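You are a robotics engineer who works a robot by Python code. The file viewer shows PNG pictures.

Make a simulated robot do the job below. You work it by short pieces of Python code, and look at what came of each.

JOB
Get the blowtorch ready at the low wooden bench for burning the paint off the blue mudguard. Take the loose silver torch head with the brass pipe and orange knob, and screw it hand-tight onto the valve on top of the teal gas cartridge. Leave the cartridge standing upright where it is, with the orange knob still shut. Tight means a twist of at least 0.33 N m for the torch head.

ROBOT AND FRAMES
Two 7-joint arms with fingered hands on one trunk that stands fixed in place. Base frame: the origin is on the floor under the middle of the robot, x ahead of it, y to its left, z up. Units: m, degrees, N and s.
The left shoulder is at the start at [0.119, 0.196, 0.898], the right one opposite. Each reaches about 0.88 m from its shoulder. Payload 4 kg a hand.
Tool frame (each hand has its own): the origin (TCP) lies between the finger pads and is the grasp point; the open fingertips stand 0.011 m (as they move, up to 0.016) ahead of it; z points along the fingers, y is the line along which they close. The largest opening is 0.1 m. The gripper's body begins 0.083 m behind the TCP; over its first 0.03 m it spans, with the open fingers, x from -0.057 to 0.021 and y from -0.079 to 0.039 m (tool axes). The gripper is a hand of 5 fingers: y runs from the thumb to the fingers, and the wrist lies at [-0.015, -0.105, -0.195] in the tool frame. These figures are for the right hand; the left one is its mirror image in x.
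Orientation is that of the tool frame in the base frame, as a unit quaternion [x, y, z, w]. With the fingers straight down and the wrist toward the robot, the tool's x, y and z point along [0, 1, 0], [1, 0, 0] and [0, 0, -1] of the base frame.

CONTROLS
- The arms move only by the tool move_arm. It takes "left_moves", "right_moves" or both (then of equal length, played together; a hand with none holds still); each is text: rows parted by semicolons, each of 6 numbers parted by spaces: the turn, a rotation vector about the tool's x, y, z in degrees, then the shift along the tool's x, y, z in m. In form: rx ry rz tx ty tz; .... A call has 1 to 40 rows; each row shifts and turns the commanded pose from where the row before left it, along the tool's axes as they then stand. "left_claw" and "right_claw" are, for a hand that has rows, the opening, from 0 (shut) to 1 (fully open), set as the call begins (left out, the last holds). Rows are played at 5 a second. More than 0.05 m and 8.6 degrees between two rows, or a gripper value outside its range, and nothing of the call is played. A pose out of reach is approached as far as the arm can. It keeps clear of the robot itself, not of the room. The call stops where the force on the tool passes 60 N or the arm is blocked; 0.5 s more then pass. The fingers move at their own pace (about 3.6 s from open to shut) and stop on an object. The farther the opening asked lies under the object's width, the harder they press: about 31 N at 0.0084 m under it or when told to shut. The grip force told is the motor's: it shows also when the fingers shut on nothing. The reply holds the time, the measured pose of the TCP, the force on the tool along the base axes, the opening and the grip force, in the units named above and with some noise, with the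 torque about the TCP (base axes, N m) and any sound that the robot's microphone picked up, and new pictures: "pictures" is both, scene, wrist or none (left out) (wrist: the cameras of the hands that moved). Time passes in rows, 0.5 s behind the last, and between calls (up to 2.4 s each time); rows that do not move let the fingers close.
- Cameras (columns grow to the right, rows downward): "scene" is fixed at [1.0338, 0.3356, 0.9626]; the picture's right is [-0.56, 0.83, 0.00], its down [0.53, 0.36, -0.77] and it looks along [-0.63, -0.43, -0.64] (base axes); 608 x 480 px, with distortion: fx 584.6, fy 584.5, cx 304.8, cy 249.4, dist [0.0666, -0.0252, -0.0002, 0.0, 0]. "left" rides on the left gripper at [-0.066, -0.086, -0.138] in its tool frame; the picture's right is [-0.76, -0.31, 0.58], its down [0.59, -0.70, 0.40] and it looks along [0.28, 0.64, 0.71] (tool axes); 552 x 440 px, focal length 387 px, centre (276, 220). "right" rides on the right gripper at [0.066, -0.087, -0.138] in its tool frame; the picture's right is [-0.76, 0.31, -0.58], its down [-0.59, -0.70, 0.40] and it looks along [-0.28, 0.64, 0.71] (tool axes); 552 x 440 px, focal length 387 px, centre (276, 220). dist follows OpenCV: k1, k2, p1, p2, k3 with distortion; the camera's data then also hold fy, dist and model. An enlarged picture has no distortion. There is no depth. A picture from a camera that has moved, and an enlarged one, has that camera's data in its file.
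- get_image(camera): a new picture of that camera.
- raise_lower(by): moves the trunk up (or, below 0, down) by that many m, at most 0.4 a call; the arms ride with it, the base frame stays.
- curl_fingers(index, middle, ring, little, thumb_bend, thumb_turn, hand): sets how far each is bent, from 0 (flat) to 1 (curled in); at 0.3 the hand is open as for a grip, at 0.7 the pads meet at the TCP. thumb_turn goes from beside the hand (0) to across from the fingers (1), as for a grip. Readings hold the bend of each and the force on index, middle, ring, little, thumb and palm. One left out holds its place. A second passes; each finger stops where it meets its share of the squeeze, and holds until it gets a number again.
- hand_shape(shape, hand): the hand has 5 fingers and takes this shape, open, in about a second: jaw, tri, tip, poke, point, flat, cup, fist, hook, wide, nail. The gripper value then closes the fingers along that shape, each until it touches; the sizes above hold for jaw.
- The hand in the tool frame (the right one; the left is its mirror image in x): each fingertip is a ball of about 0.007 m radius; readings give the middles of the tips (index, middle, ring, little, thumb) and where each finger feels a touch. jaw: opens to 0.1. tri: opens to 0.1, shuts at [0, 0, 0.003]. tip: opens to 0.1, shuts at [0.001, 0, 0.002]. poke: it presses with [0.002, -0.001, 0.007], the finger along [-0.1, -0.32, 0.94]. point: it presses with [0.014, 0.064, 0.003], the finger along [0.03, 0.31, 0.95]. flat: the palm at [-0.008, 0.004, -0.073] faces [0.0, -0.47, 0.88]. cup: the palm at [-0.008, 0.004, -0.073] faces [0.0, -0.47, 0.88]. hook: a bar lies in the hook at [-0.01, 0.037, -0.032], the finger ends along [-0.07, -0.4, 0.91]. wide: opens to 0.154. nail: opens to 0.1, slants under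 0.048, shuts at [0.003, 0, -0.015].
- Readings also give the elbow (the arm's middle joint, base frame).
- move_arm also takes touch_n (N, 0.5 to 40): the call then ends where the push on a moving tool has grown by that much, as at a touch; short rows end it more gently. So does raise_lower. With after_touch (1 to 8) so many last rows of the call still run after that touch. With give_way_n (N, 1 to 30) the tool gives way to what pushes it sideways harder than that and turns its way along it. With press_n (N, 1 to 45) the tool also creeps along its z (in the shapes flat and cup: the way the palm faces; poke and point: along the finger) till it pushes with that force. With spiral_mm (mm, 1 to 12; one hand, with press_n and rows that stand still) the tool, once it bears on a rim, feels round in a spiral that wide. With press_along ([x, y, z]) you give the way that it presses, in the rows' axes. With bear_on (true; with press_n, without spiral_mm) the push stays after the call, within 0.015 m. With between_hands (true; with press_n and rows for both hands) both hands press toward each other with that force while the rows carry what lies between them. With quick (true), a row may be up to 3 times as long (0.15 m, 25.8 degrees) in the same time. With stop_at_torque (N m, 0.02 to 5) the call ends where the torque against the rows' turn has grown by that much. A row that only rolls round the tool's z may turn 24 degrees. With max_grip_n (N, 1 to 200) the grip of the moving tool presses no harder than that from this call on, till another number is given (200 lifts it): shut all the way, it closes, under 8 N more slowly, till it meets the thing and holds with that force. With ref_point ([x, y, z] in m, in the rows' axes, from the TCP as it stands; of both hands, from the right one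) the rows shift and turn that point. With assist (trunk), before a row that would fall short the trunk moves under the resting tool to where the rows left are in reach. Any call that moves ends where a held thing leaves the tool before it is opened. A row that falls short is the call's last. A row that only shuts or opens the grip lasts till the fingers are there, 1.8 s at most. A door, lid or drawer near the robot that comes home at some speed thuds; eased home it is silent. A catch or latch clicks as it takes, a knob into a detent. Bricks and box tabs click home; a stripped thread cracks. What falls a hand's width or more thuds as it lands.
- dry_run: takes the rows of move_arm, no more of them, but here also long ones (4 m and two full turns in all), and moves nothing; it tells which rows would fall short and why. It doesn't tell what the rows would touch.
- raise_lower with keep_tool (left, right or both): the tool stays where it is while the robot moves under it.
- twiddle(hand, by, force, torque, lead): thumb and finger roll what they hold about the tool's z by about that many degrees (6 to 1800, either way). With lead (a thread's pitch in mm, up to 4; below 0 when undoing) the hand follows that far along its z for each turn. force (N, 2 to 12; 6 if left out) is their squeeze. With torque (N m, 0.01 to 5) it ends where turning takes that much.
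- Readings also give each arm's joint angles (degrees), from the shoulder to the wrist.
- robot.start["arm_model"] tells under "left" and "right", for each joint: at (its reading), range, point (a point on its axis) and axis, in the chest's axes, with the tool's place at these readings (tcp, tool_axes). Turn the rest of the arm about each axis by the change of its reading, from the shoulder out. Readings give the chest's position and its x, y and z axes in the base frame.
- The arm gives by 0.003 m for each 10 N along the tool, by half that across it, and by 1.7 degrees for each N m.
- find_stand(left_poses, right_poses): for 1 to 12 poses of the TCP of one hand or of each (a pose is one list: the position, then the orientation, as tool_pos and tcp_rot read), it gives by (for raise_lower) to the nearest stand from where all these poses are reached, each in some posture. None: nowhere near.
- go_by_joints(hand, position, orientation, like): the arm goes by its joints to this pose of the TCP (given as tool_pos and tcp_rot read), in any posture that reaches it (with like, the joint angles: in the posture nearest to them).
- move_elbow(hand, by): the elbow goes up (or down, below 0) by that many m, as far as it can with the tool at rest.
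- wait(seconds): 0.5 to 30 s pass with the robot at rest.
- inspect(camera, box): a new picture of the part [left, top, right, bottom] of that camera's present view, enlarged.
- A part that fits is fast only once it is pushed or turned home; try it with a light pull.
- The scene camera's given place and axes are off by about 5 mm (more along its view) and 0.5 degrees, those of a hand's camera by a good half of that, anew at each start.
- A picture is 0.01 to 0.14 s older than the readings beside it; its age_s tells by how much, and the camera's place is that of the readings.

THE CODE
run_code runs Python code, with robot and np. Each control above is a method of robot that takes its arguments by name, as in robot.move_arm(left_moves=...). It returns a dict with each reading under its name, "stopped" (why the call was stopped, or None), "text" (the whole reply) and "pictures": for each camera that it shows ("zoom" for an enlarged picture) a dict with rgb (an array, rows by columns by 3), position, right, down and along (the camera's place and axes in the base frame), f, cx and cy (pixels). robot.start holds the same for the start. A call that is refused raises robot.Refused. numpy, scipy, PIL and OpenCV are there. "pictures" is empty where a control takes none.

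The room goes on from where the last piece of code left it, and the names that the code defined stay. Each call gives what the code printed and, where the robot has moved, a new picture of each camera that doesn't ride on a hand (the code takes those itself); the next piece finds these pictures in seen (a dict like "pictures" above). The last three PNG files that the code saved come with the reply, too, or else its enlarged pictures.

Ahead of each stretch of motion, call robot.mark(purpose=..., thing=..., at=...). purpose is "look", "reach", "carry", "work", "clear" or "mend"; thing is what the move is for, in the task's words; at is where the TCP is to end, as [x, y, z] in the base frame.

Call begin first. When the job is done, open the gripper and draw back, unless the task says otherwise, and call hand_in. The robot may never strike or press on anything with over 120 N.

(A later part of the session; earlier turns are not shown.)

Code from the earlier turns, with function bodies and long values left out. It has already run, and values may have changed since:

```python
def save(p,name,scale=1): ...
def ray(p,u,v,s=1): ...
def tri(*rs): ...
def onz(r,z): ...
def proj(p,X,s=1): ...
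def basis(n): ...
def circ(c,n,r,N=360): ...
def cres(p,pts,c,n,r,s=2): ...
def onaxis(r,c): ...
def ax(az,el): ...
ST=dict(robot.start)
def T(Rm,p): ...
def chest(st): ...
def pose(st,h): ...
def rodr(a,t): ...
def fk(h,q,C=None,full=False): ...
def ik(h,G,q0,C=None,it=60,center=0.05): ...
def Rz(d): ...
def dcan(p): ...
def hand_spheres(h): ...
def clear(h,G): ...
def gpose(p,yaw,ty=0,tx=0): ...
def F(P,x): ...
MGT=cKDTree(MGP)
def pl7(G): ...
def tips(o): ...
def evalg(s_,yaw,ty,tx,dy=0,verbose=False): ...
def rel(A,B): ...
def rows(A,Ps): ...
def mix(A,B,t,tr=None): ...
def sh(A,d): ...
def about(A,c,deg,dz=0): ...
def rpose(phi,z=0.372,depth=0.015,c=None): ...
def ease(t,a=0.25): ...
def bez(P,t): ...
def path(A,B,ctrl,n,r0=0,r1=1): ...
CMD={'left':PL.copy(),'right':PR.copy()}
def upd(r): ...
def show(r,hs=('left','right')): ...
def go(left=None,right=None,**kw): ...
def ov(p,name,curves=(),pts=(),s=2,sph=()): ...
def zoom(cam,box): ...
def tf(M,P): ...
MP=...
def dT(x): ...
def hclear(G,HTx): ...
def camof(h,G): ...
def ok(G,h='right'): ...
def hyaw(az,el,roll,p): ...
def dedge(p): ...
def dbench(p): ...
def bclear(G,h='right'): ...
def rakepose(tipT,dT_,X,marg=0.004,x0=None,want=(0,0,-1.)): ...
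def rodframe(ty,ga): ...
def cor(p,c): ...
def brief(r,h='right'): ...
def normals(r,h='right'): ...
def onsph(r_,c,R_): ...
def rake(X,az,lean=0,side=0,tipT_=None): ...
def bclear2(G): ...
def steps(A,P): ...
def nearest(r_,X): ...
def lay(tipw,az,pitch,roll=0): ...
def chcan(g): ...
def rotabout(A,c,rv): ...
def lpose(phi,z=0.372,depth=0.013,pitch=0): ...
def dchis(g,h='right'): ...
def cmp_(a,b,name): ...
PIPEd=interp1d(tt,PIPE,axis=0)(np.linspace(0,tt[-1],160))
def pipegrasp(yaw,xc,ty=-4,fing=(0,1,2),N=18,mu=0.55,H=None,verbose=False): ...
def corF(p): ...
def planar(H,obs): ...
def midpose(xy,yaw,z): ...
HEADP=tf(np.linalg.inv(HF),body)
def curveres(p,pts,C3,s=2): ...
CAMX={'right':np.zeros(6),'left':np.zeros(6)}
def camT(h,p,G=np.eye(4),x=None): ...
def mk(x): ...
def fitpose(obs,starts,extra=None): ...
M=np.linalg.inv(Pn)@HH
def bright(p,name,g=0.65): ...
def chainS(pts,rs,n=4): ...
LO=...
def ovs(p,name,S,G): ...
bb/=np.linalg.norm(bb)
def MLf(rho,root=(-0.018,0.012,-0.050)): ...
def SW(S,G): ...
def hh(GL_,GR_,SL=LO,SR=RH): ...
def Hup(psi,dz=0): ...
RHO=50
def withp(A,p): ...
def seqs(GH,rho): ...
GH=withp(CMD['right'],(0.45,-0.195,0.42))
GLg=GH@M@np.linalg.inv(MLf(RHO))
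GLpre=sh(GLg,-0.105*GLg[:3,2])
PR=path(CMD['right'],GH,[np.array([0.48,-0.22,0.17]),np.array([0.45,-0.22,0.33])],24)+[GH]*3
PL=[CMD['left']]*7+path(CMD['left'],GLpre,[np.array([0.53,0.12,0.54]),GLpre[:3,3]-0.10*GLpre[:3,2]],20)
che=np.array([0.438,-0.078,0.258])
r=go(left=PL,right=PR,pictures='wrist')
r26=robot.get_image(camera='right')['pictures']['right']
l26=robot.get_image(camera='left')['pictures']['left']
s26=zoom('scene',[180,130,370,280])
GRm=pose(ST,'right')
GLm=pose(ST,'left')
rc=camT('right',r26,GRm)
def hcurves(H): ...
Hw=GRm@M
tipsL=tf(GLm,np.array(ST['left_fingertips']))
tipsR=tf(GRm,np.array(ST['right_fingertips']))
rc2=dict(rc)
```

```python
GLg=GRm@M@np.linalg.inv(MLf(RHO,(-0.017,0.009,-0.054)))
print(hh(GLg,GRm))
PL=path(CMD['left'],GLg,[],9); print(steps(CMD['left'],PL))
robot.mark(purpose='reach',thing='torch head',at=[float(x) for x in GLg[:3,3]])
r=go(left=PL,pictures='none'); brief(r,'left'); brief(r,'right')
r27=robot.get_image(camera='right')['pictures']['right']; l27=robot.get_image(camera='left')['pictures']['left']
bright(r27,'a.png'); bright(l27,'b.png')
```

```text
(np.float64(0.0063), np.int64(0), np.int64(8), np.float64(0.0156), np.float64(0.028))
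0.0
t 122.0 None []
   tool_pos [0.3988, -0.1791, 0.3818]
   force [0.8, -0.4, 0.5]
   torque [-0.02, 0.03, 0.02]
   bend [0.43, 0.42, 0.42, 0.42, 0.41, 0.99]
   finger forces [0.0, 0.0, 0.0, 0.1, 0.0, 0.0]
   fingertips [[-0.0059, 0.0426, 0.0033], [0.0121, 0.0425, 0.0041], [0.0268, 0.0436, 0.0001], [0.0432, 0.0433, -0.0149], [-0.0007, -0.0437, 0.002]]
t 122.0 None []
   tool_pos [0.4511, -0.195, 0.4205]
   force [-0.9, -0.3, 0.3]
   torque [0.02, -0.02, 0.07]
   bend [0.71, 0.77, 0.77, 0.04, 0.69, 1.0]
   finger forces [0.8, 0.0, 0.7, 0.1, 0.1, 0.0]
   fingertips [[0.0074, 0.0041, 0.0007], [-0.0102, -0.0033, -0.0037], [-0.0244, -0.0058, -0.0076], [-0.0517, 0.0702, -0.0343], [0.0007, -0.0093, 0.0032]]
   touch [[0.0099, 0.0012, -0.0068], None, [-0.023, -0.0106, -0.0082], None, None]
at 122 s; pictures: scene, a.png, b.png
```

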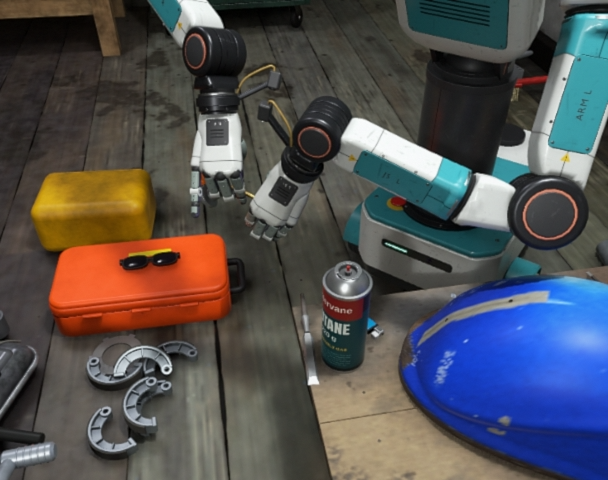

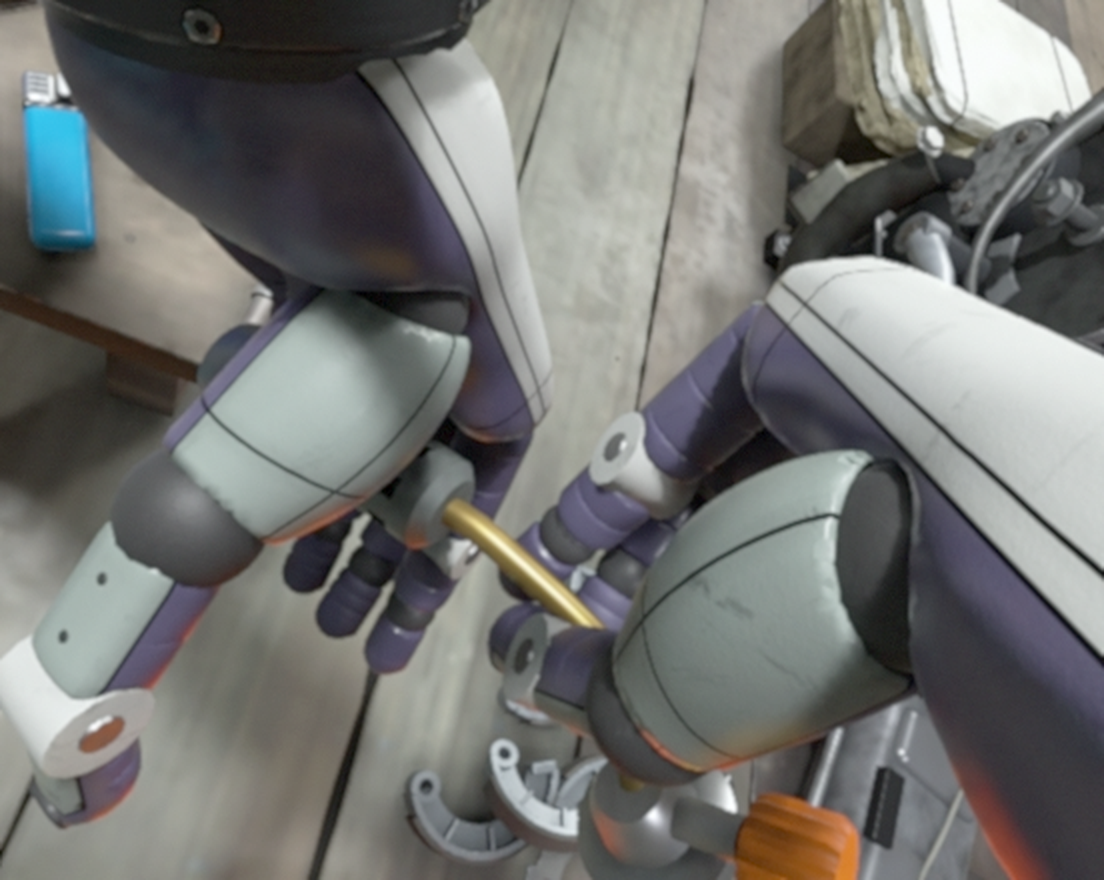

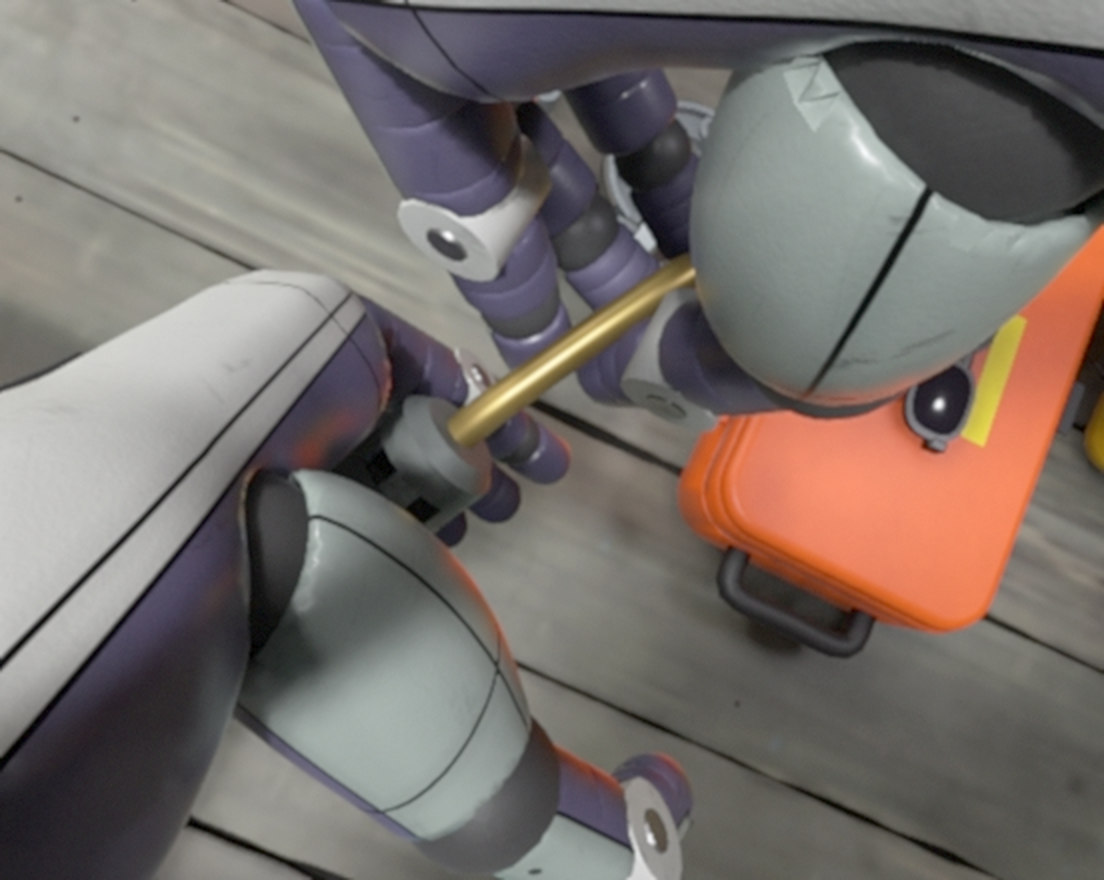

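```python
r=robot.curl_fingers(hand='left',index=1.0,middle=1.0,ring=1.0,little=1.0); upd(r); brief(r,'left'); brief(r,'right')
if min(r['left_finger forces'][:3])<3:
    r=robot.wait(seconds=1.0); upd(r); brief(r,'left'); brief(r,'right')
r28=robot.get_image(camera='right')['pictures']['right']; l28=robot.get_image(camera='left')['pictures']['left']
bright(r28,'a.png'); bright(l28,'b.png')
```

```text
t 123.3 None []
   tool_pos [0.3987, -0.1792, 0.382]
   force [0.6, -0.7, -0.4]
   mean force [0.22, -0.21, 0.32]
   torque [-0.02, -0.03, -0.01]
   bend [0.78, 0.84, 0.83, 0.8, 0.4, 1.0]
   finger forces [0.0, 0.1, 0.1, 0.2, 0.0, 0.0]
   fingertips [[-0.0068, -0.0056, -0.0049], [0.0099, -0.0105, -0.0172], [0.0249, -0.0126, -0.0173], [0.0354, -0.0073, -0.0188], [0.0003, -0.0443, 0.0021]]
t 123.3 None []
   tool_pos [0.4511, -0.1949, 0.4205]
   force [-0.9, -0.8, -0.9]
   mean force [-0.31, -0.07, -0.85]
   torque [0.02, -0.01, 0.02]
   bend [0.72, 0.77, 0.77, 0.04, 0.69, 1.0]
   finger forces [0.1, 0.0, 0.6, 0.0, 0.0, 0.0]
   fingertips [[0.0074, 0.0041, 0.0007], [-0.0102, -0.0033, -0.0037], [-0.0258, -0.0054, -0.0074], [-0.0517, 0.0702, -0.0343], [0.0007, -0.0093, 0.0032]]
   touch [None, None, [-0.023, -0.0098, -0.0084], None, None]
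t 124.5 None []
   tool_pos [0.3987, -0.1791, 0.3819]
   force [0.4, -0.4, -0.3]
   mean force [-0.05, 0.22, -0.03]
   torque [-0.03, 0.01, -0.03]
   bend [0.88, 1.0, 0.98, 0.9, 0.4, 1.0]
   finger forces [0.1, 0.0, 0.0, 0.2, 0.0, 0.0]
   fingertips [[-0.0041, -0.0145, -0.0217], [0.0086, -0.0198, -0.0436], [0.0231, -0.0235, -0.0465], [0.0333, -0.0191, -0.0357], [0.0003, -0.0443, 0.0021]]
t 124.5 None []
   tool_pos [0.4512, -0.195, 0.4205]
   force [0.5, 0.7, -1.6]
   mean force [0.07, 0.09, -0.59]
   torque [0.03, 0.07, 0.05]
   bend [0.72, 0.77, 0.77, 0.04, 0.69, 1.0]
   finger forces [0.1, 0.1, 0.2, 0.0, 0.1, 0.0]
   fingertips [[0.0074, 0.0041, 0.0007], [-0.0102, -0.0033, -0.0037], [-0.0258, -0.0054, -0.0074], [-0.0517, 0.0702, -0.0343], [0.0007, -0.0093, 0.0032]]
at 125 s; pictures: scene, a.png, b.png
```

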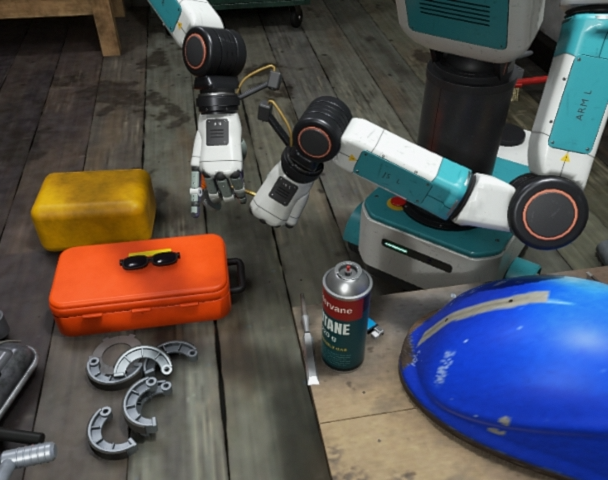

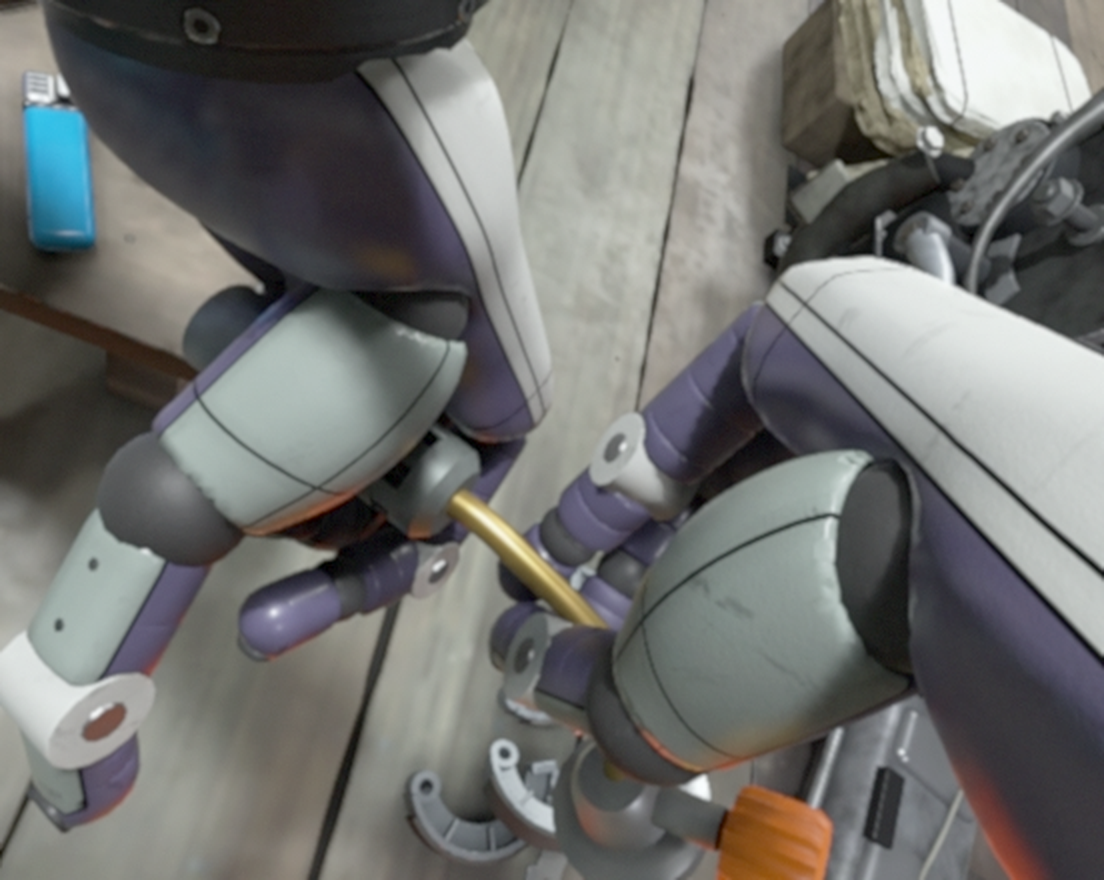

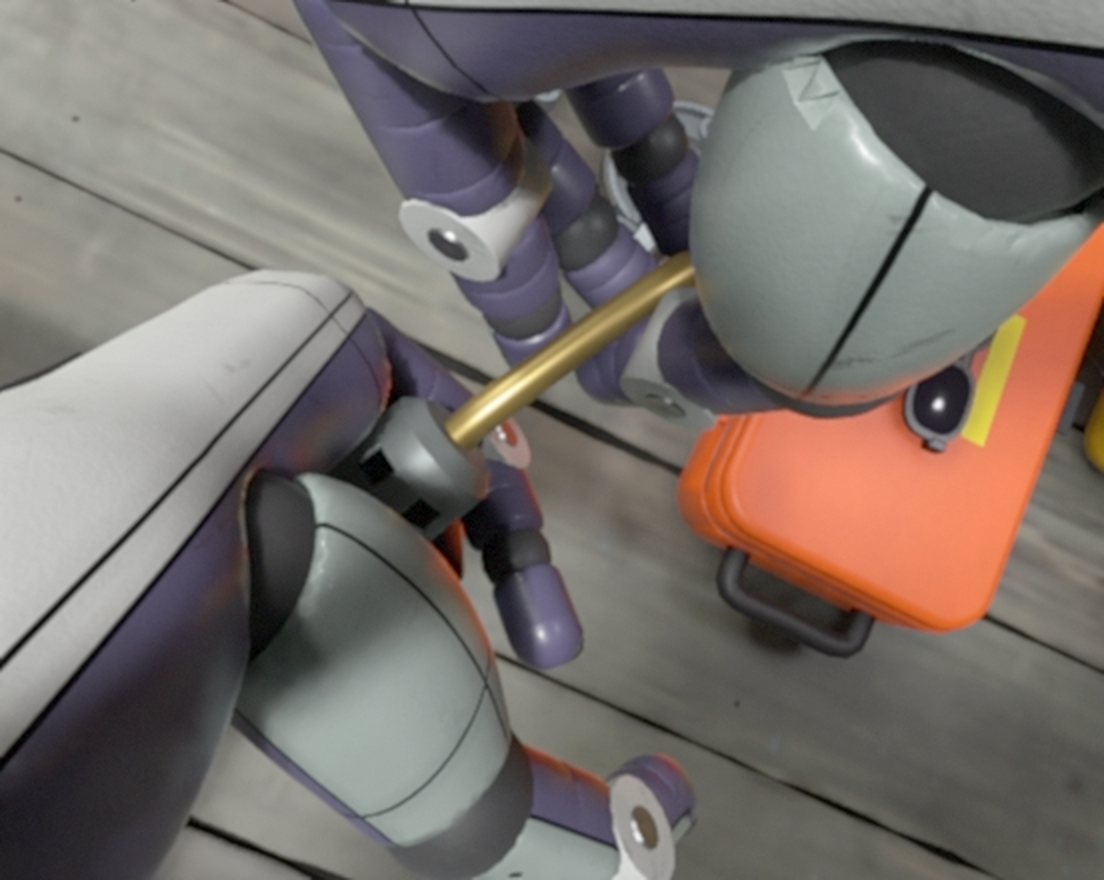

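```python
r=robot.wait(seconds=0.5); upd(r); brief(r,'left'); brief(r,'right')
r28=robot.get_image(camera='right')['pictures']['right']; l28=robot.get_image(camera='left')['pictures']['left']
bright(r28,'a.png'); bright(l28,'b.png')
s27=zoom('scene',[180,130,340,256]); bright(s27,'c.png')
```

```text
t 125.2 None []
   tool_pos [0.3987, -0.1792, 0.3819]
   force [0.2, -0.5, 0.5]
   mean force [-0.16, 0.46, -0.29]
   torque [0.01, 0.02, 0.01]
   bend [0.95, 1.0, 1.0, 0.95, 0.41, 1.0]
   finger forces [0.0, 0.0, 0.0, 0.2, 0.1, 0.0]
   fingertips [[-0.0033, -0.0184, -0.0348], [0.0086, -0.0198, -0.0436], [0.023, -0.0223, -0.0506], [0.0334, -0.0192, -0.0456], [0.0004, -0.0433, 0.002]]
t 125.2 None []
   tool_pos [0.4511, -0.1949, 0.4205]
   force [-0.5, 0.5, -0.2]
   mean force [0.53, 0.03, -0.99]
   torque [0.02, 0.0, -0.01]
   bend [0.72, 0.77, 0.77, 0.04, 0.69, 1.0]
   finger forces [0.0, 0.1, 0.2, 0.0, 0.0, 0.0]
   fingertips [[0.0074, 0.0041, 0.0007], [-0.0102, -0.0033, -0.0037], [-0.0248, -0.0047, -0.0077], [-0.0517, 0.0702, -0.0343], [0.0007, -0.0093, 0.0032]]
at 125 s; pictures: scene, a.png, b.png, c.png
```

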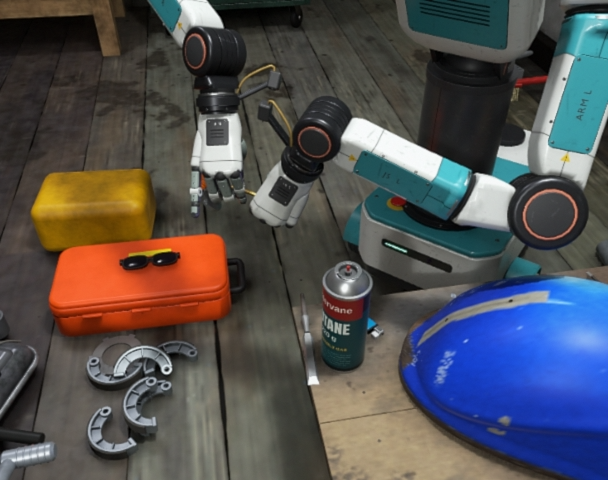

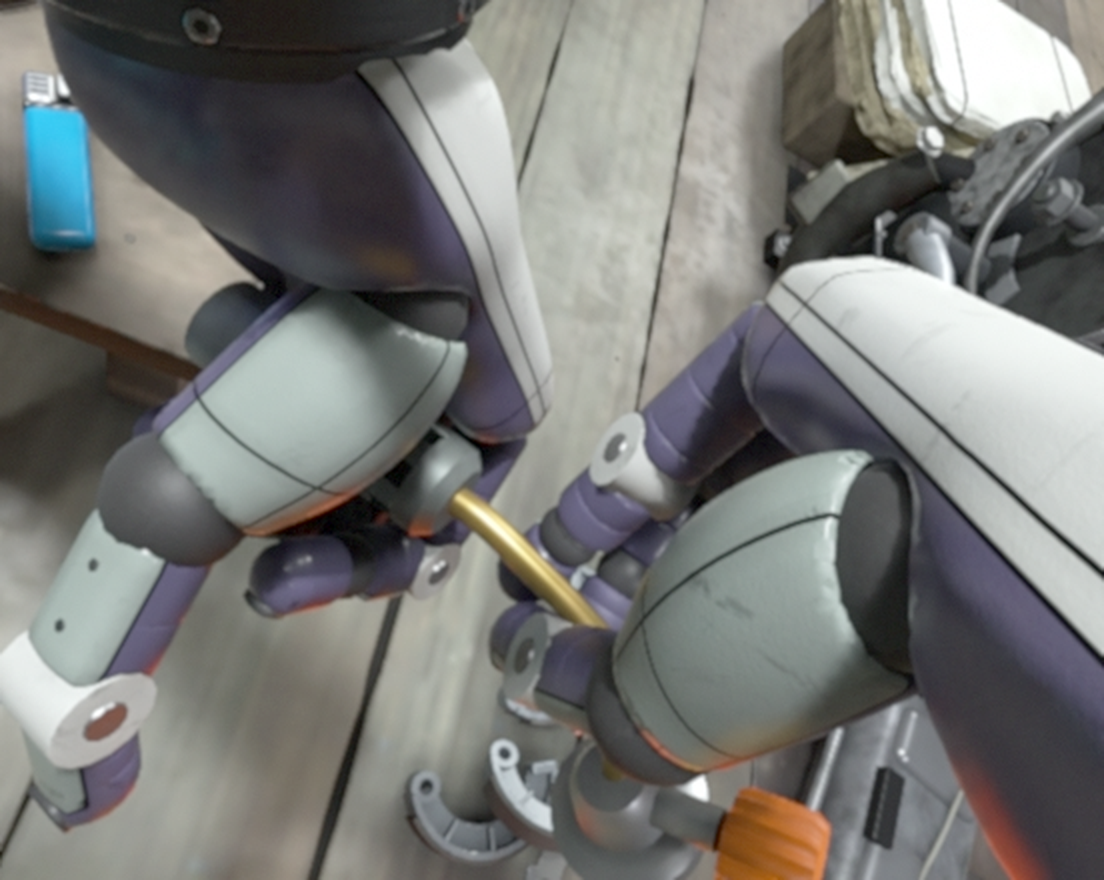

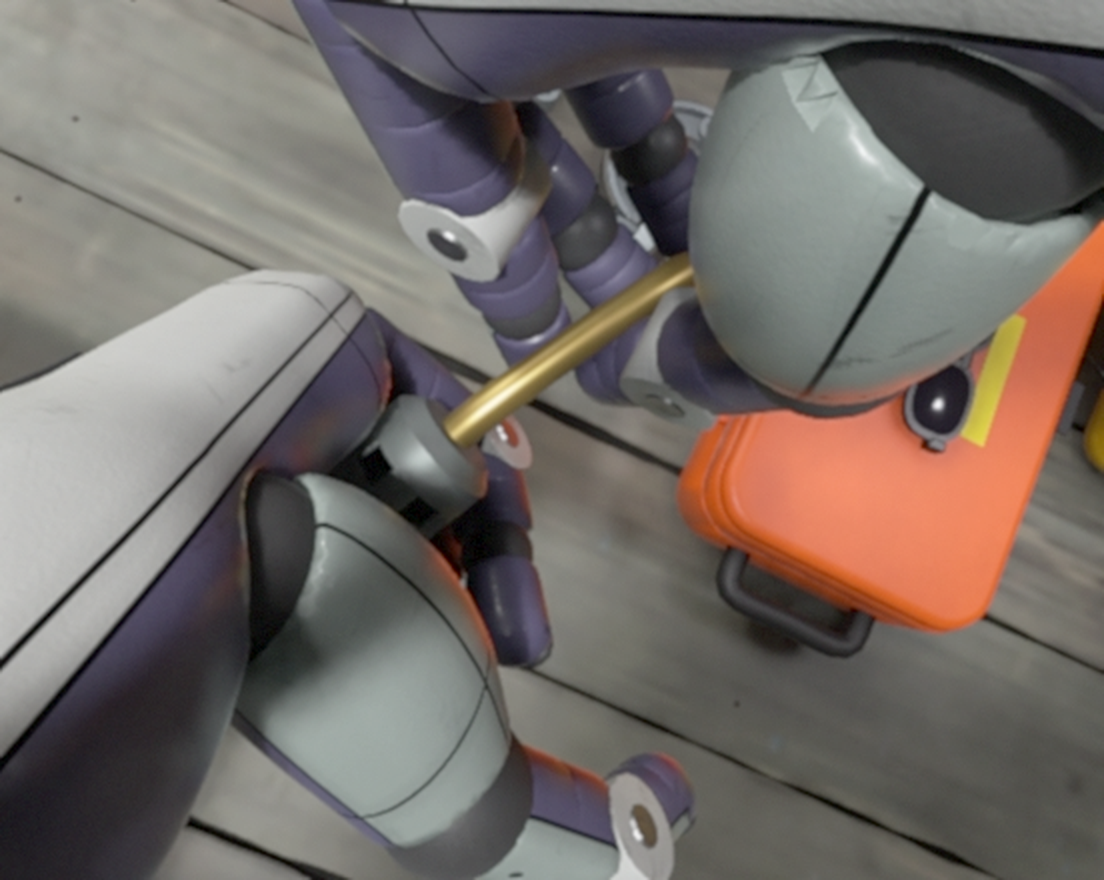

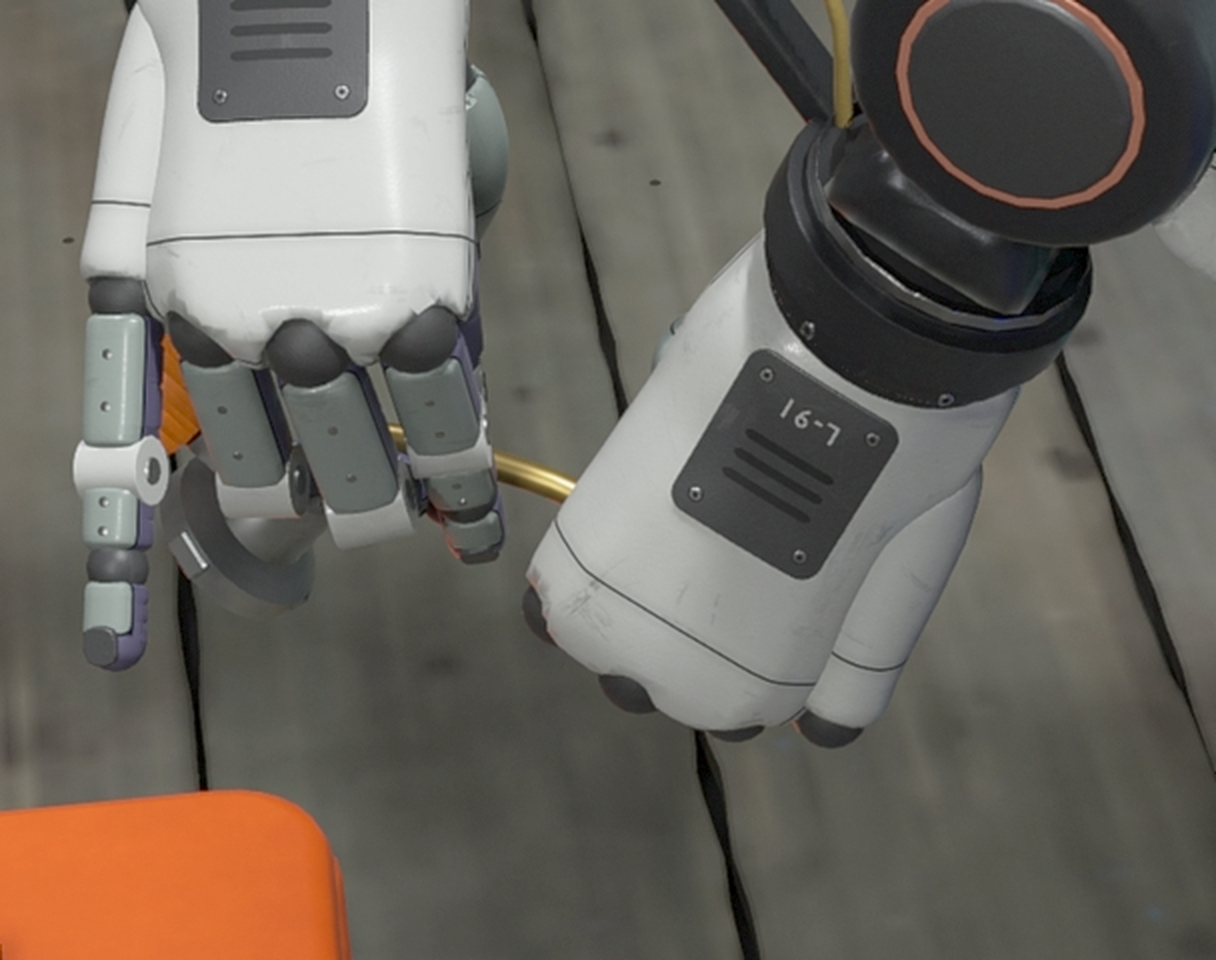

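```python
robot.mark(purpose='mend',thing='torch head',at=[float(x) for x in CMD['left'][:3,3]])
r=robot.curl_fingers(hand='left',index=0.55,middle=0.55); upd(r); brief(r,'left')
if r['left_bend'][0]>0.72 or r['left_bend'][1]>0.72:
    r=robot.wait(seconds=0.8); upd(r); brief(r,'left')
r=robot.curl_fingers(hand='left',thumb_bend=1.0); upd(r); brief(r,'left')
for k in range(3):
    if r['left_bend'][4]<0.98 and r['left_finger forces'][4]<3:
        r=robot.wait(seconds=0.5); upd(r); brief(r,'left')
brief(r,'right')
r29=robot.get_image(camera='right')['pictures']['right']; l29=robot.get_image(camera='left')['pictures']['left']
bright(r29,'a.png'); bright(l29,'b.png')
```

```text
t 126.5 None []
   tool_pos [0.3986, -0.1792, 0.3819]
   force [0.1, -0.3, -0.5]
   mean force [0.1, 0.1, -0.07]
   torque [-0.02, 0.04, -0.01]
   bend [0.77, 0.69, 1.0, 1.0, 0.39, 1.0]
   finger forces [0.0, 0.1, 0.1, 1.6, 0.0, 0.8]
   fingertips [[-0.0059, 0.003, -0.0089], [0.0107, 0.014, -0.0048], [0.0218, -0.0221, -0.0501], [0.0339, -0.0201, -0.0555], [-0.0003, -0.0435, 0.0036]]
   touch [None, None, None, [0.036, -0.0051, -0.0562], None]
t 127.3 None []
   tool_pos [0.3987, -0.1792, 0.3819]
   force [0.1, -0.6, -0.8]
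   mean force [-0.16, 0.36, 0.25]
   torque [-0.04, 0.03, 0.0]
   bend [0.7, 0.55, 0.99, 0.99, 0.4, 1.0]
   finger forces [0.1, 0.0, 0.0, 0.8, 0.0, 0.6]
   fingertips [[-0.0065, 0.0138, -0.0008], [0.0108, 0.0259, 0.0033], [0.0229, -0.0219, -0.0499], [0.0349, -0.0177, -0.0541], [-0.0004, -0.0434, 0.0022]]
   touch [None, None, None, [0.0376, -0.0041, -0.0552], None]
t 128.6 None []
   tool_pos [0.3989, -0.1792, 0.3822]
   force [-0.4, 0.4, -0.5]
   mean force [0.12, -0.06, -0.08]
   torque [-0.01, 0.01, 0.0]
   bend [0.49, 0.55, 1.0, 0.99, 0.85, 1.0]
   finger forces [0.1, 0.0, 0.1, 0.4, 0.0, 0.2]
   fingertips [[-0.0054, 0.033, 0.0038], [0.0108, 0.0259, 0.0033], [0.0233, -0.0219, -0.0512], [0.0335, -0.0192, -0.0527], [-0.0107, 0.0242, -0.0215]]
   touch [None, None, None, [0.0351, -0.0047, -0.0516], None]
t 129.2 None []
   tool_pos [0.3988, -0.1792, 0.3822]
   force [-0.2, 0.0, 0.0]
   mean force [-0.08, 0.13, -0.29]
   torque [-0.01, -0.05, -0.01]
   bend [0.49, 0.55, 1.0, 1.0, 0.88, 1.0]
   finger forces [0.0, 0.0, 0.0, 2.0, 0.1, 1.3]
   fingertips [[-0.0057, 0.0341, 0.0044], [0.0108, 0.0259, 0.0033], [0.023, -0.022, -0.0503], [0.0321, -0.0199, -0.0569], [-0.0108, 0.0247, -0.0222]]
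   touch [None, None, None, [0.0367, -0.0058, -0.0569], None]
t 129.7 None []
   tool_pos [0.3989, -0.1792, 0.3823]
   force [0.2, 1.4, -0.7]
   mean force [0.04, 0.13, -0.02]
   torque [0.02, -0.01, 0.02]
   bend [0.49, 0.55, 0.99, 0.97, 0.88, 1.0]
   finger forces [0.1, 0.0, 0.0, 0.1, 0.0, 0.1]
   fingertips [[-0.0057, 0.0341, 0.0044], [0.0108, 0.0259, 0.0033], [0.023, -0.022, -0.0503], [0.0351, -0.0167, -0.0507], [-0.0108, 0.0247, -0.0222]]
t 130.6 None []
   tool_pos [0.3989, -0.1792, 0.3822]
   force [-0.1, -0.3, 0.2]
   mean force [-0.16, 0.02, 0.03]
   torque [0.01, -0.02, 0.0]
   bend [0.49, 0.55, 1.0, 1.0, 0.88, 1.0]
   finger forces [0.1, 0.0, 0.0, 2.1, 0.0, 1.3]
   fingertips [[-0.0057, 0.0341, 0.0044], [0.0108, 0.0259, 0.0033], [0.0232, -0.0221, -0.0512], [0.0333, -0.0199, -0.0568], [-0.0108, 0.0247, -0.0222]]
   touch [None, None, None, [0.0364, -0.0055, -0.0566], None]
t 130.6 None []
   tool_pos [0.4512, -0.1949, 0.4205]
   force [-0.3, -0.4, -0.3]
   mean force [-0.25, 0.28, -0.98]
   torque [0.01, -0.03, -0.01]
   bend [0.72, 0.77, 0.77, 0.04, 0.69, 1.0]
   finger forces [0.5, 0.0, 0.0, 0.0, 0.1, 0.0]
   fingertips [[0.0074, 0.0041, 0.0007], [-0.0102, -0.0033, -0.0037], [-0.025, -0.0053, -0.0077], [-0.0517, 0.0702, -0.0343], [0.0007, -0.0093, 0.0032]]
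   touch [[0.0065, -0.0019, -0.0049], None, None, None, None]
at 131 s; pictures: scene, a.png, b.png
```

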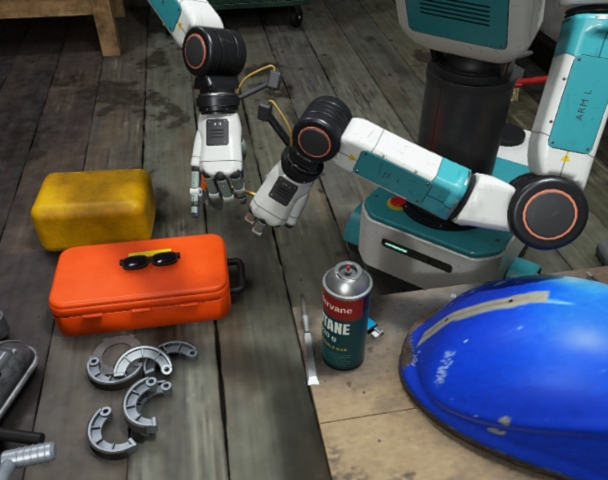

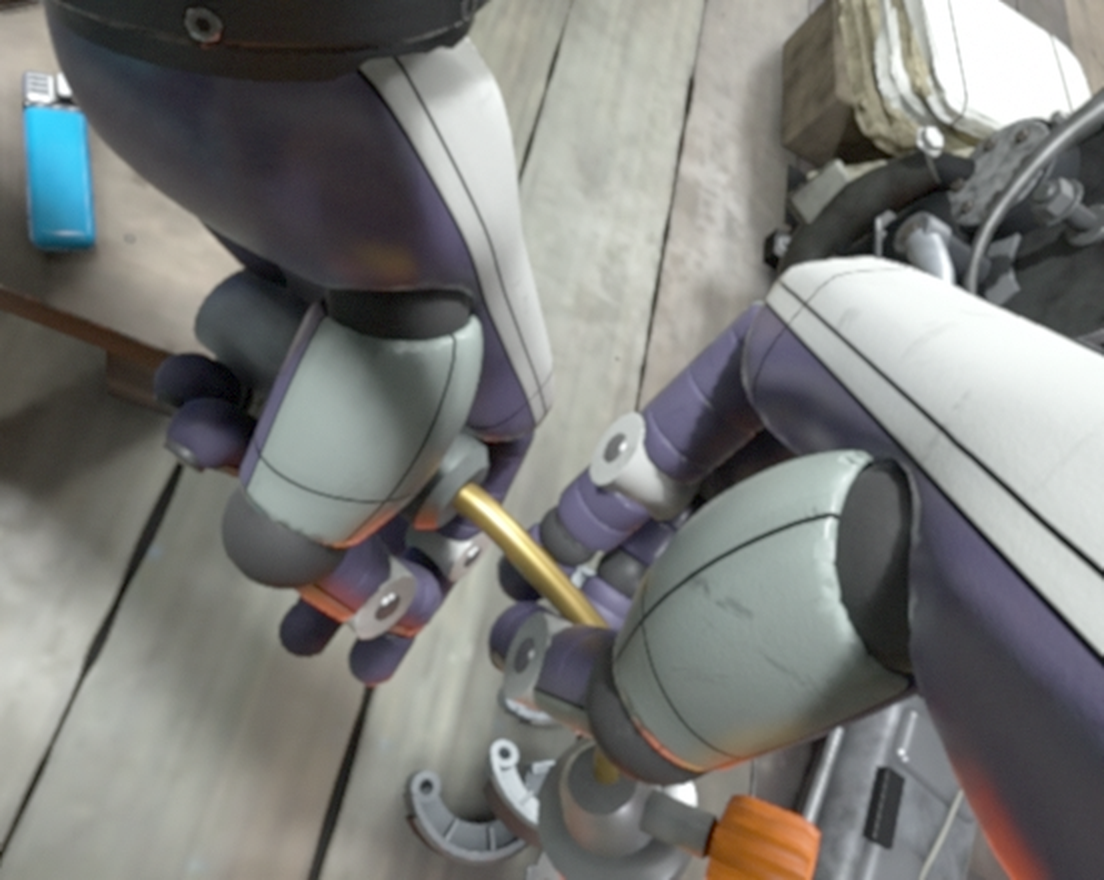

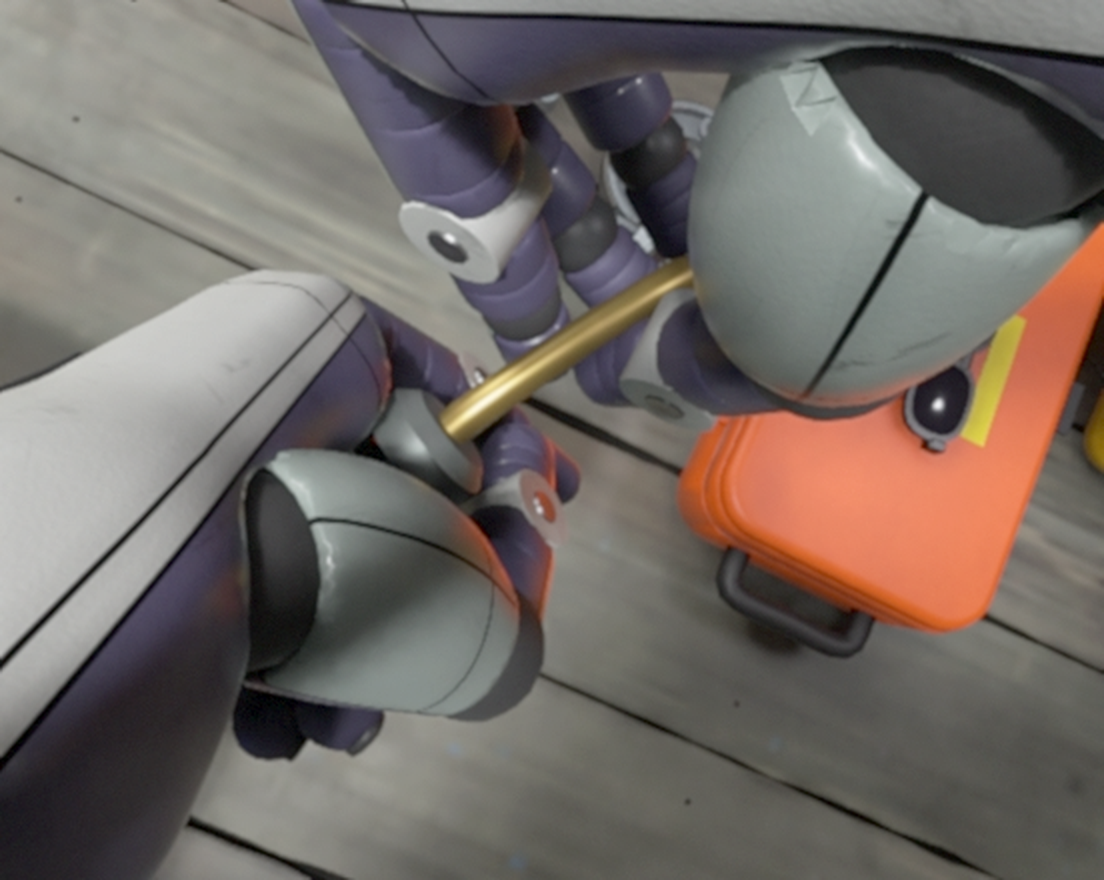

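```python
r=robot.curl_fingers(hand='left',index=0.15); upd(r); brief(r,'left')
r=robot.curl_fingers(hand='left',thumb_bend=1.0); upd(r); brief(r,'left')
brief(r,'right')
r29=robot.get_image(camera='right')['pictures']['right']; l29=robot.get_image(camera='left')['pictures']['left']
bright(r29,'a.png'); bright(l29,'b.png')
```

```text
t 131.7 None []
   tool_pos [0.3989, -0.1792, 0.3822]
   force [0.4, -0.1, 0.2]
   mean force [0.23, 0.13, 0.05]
   torque [0.02, 0.0, -0.01]
   bend [0.17, 0.55, 1.0, 0.99, 1.0, 0.93]
   finger forces [0.1, 0.0, 0.0, 0.3, 0.0, 0.1]
   fingertips [[-0.0099, 0.0734, -0.0087], [0.0108, 0.0259, 0.0033], [0.023, -0.0224, -0.0522], [0.0343, -0.0183, -0.0525], [-0.0124, 0.0319, -0.0354]]
t 133.0 None []
   tool_pos [0.3989, -0.1792, 0.3823]
   force [0.1, 1.0, -0.2]
   mean force [-0.15, 0.14, 0.05]
   torque [-0.01, -0.04, -0.03]
   bend [0.15, 0.55, 0.99, 0.97, 1.0, 0.93]
   finger forces [0.0, 0.0, 0.0, 0.1, 0.0, 0.1]
   fingertips [[-0.0101, 0.0758, -0.0106], [0.0108, 0.0259, 0.0033], [0.0235, -0.0212, -0.0493], [0.0325, -0.0187, -0.0495], [-0.0123, 0.0327, -0.0356]]
t 133.0 None []
   tool_pos [0.4511, -0.195, 0.4205]
   force [-0.5, -0.2, -0.7]
   mean force [0.22, -0.09, -0.93]
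   torque [0.02, -0.02, 0.04]
   bend [0.72, 0.77, 0.77, 0.04, 0.69, 1.0]
   finger forces [0.1, 0.1, 0.3, 0.0, 0.1, 0.0]
   fingertips [[0.0074, 0.0041, 0.0007], [-0.0102, -0.0033, -0.0037], [-0.0248, -0.006, -0.0088], [-0.0517, 0.0702, -0.0343], [0.0007, -0.0093, 0.0032]]
   touch [None, None, [-0.0239, -0.0104, -0.0085], None, None]
at 133 s; pictures: scene, a.png, b.png
```

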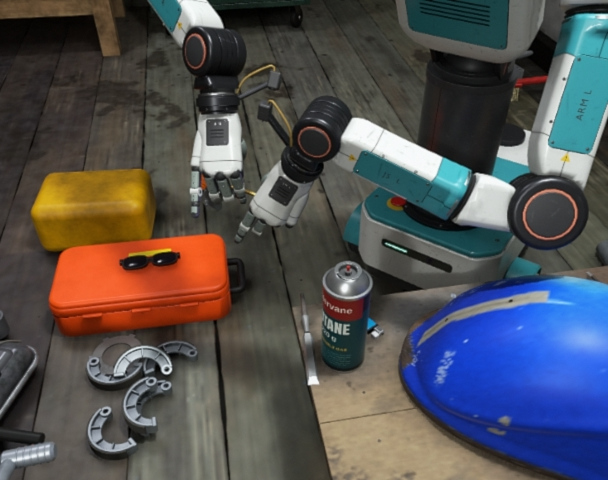

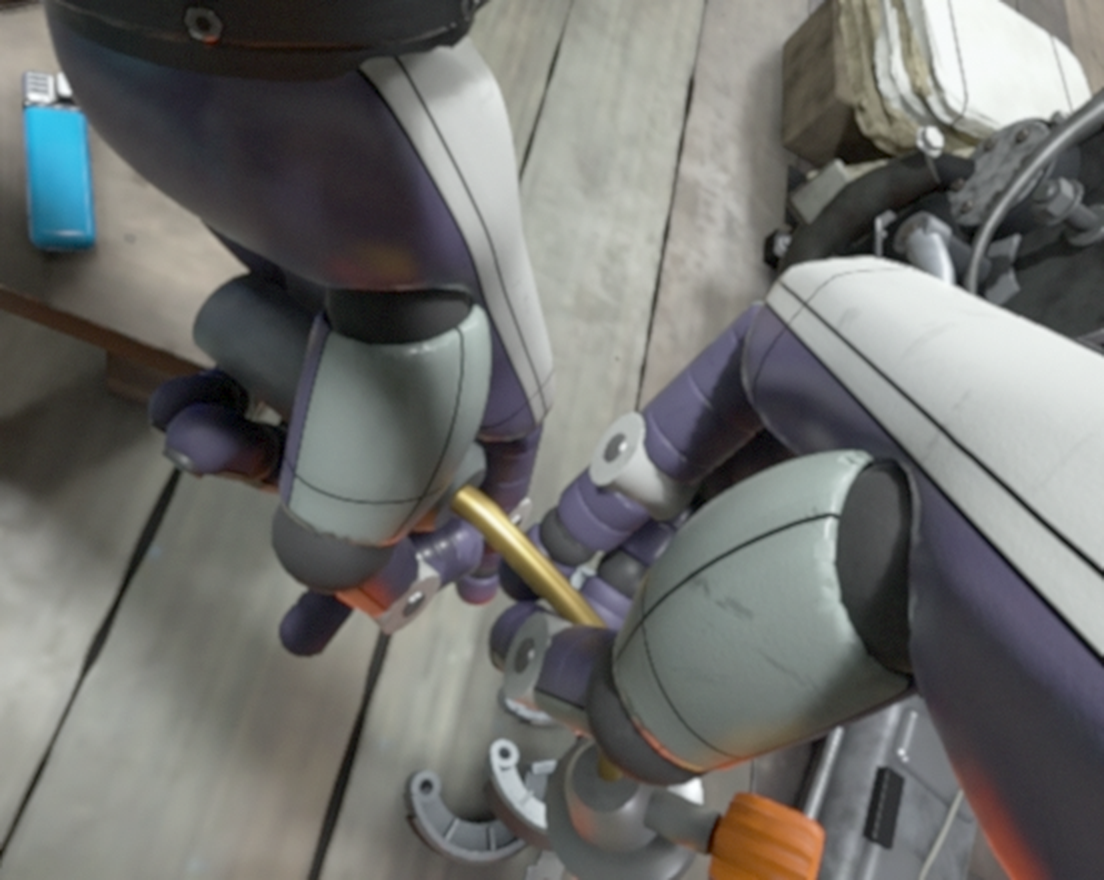

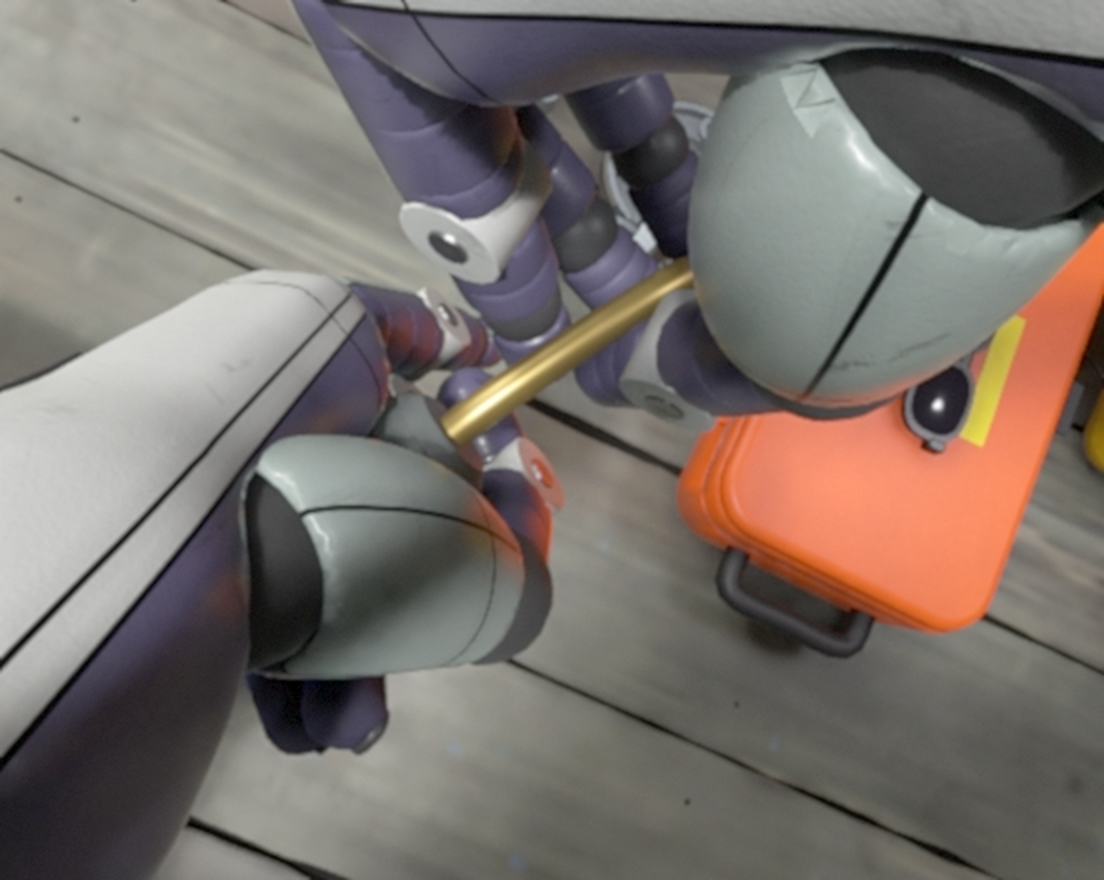

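```python
GRm=pose(ST,'right'); GLm=pose(ST,'left'); X=np.linalg.inv(GLm)@GRm
zr=zoom('right',[60,120,310,320]); zl=zoom('left',[100,130,400,370])
bright(zr,'a.png',0.5); bright(zl,'b.png',0.5)
# calibrate the left camera roughly with fingertips and the burner (picture l26)
print(X)
print(zr['rgb'].shape,zl['rgb'].shape)
```

```text
[[ 0.833   0.2894  0.4716 -0.0449]
 [-0.5059  0.7435  0.4374  0.0203]
 [-0.224  -0.6029  0.7657 -0.0448]
 [ 0.      0.      0.      1.    ]]
(440, 552, 3) (440, 552, 3)
at 133 s; pictures: a.png, b.png
```

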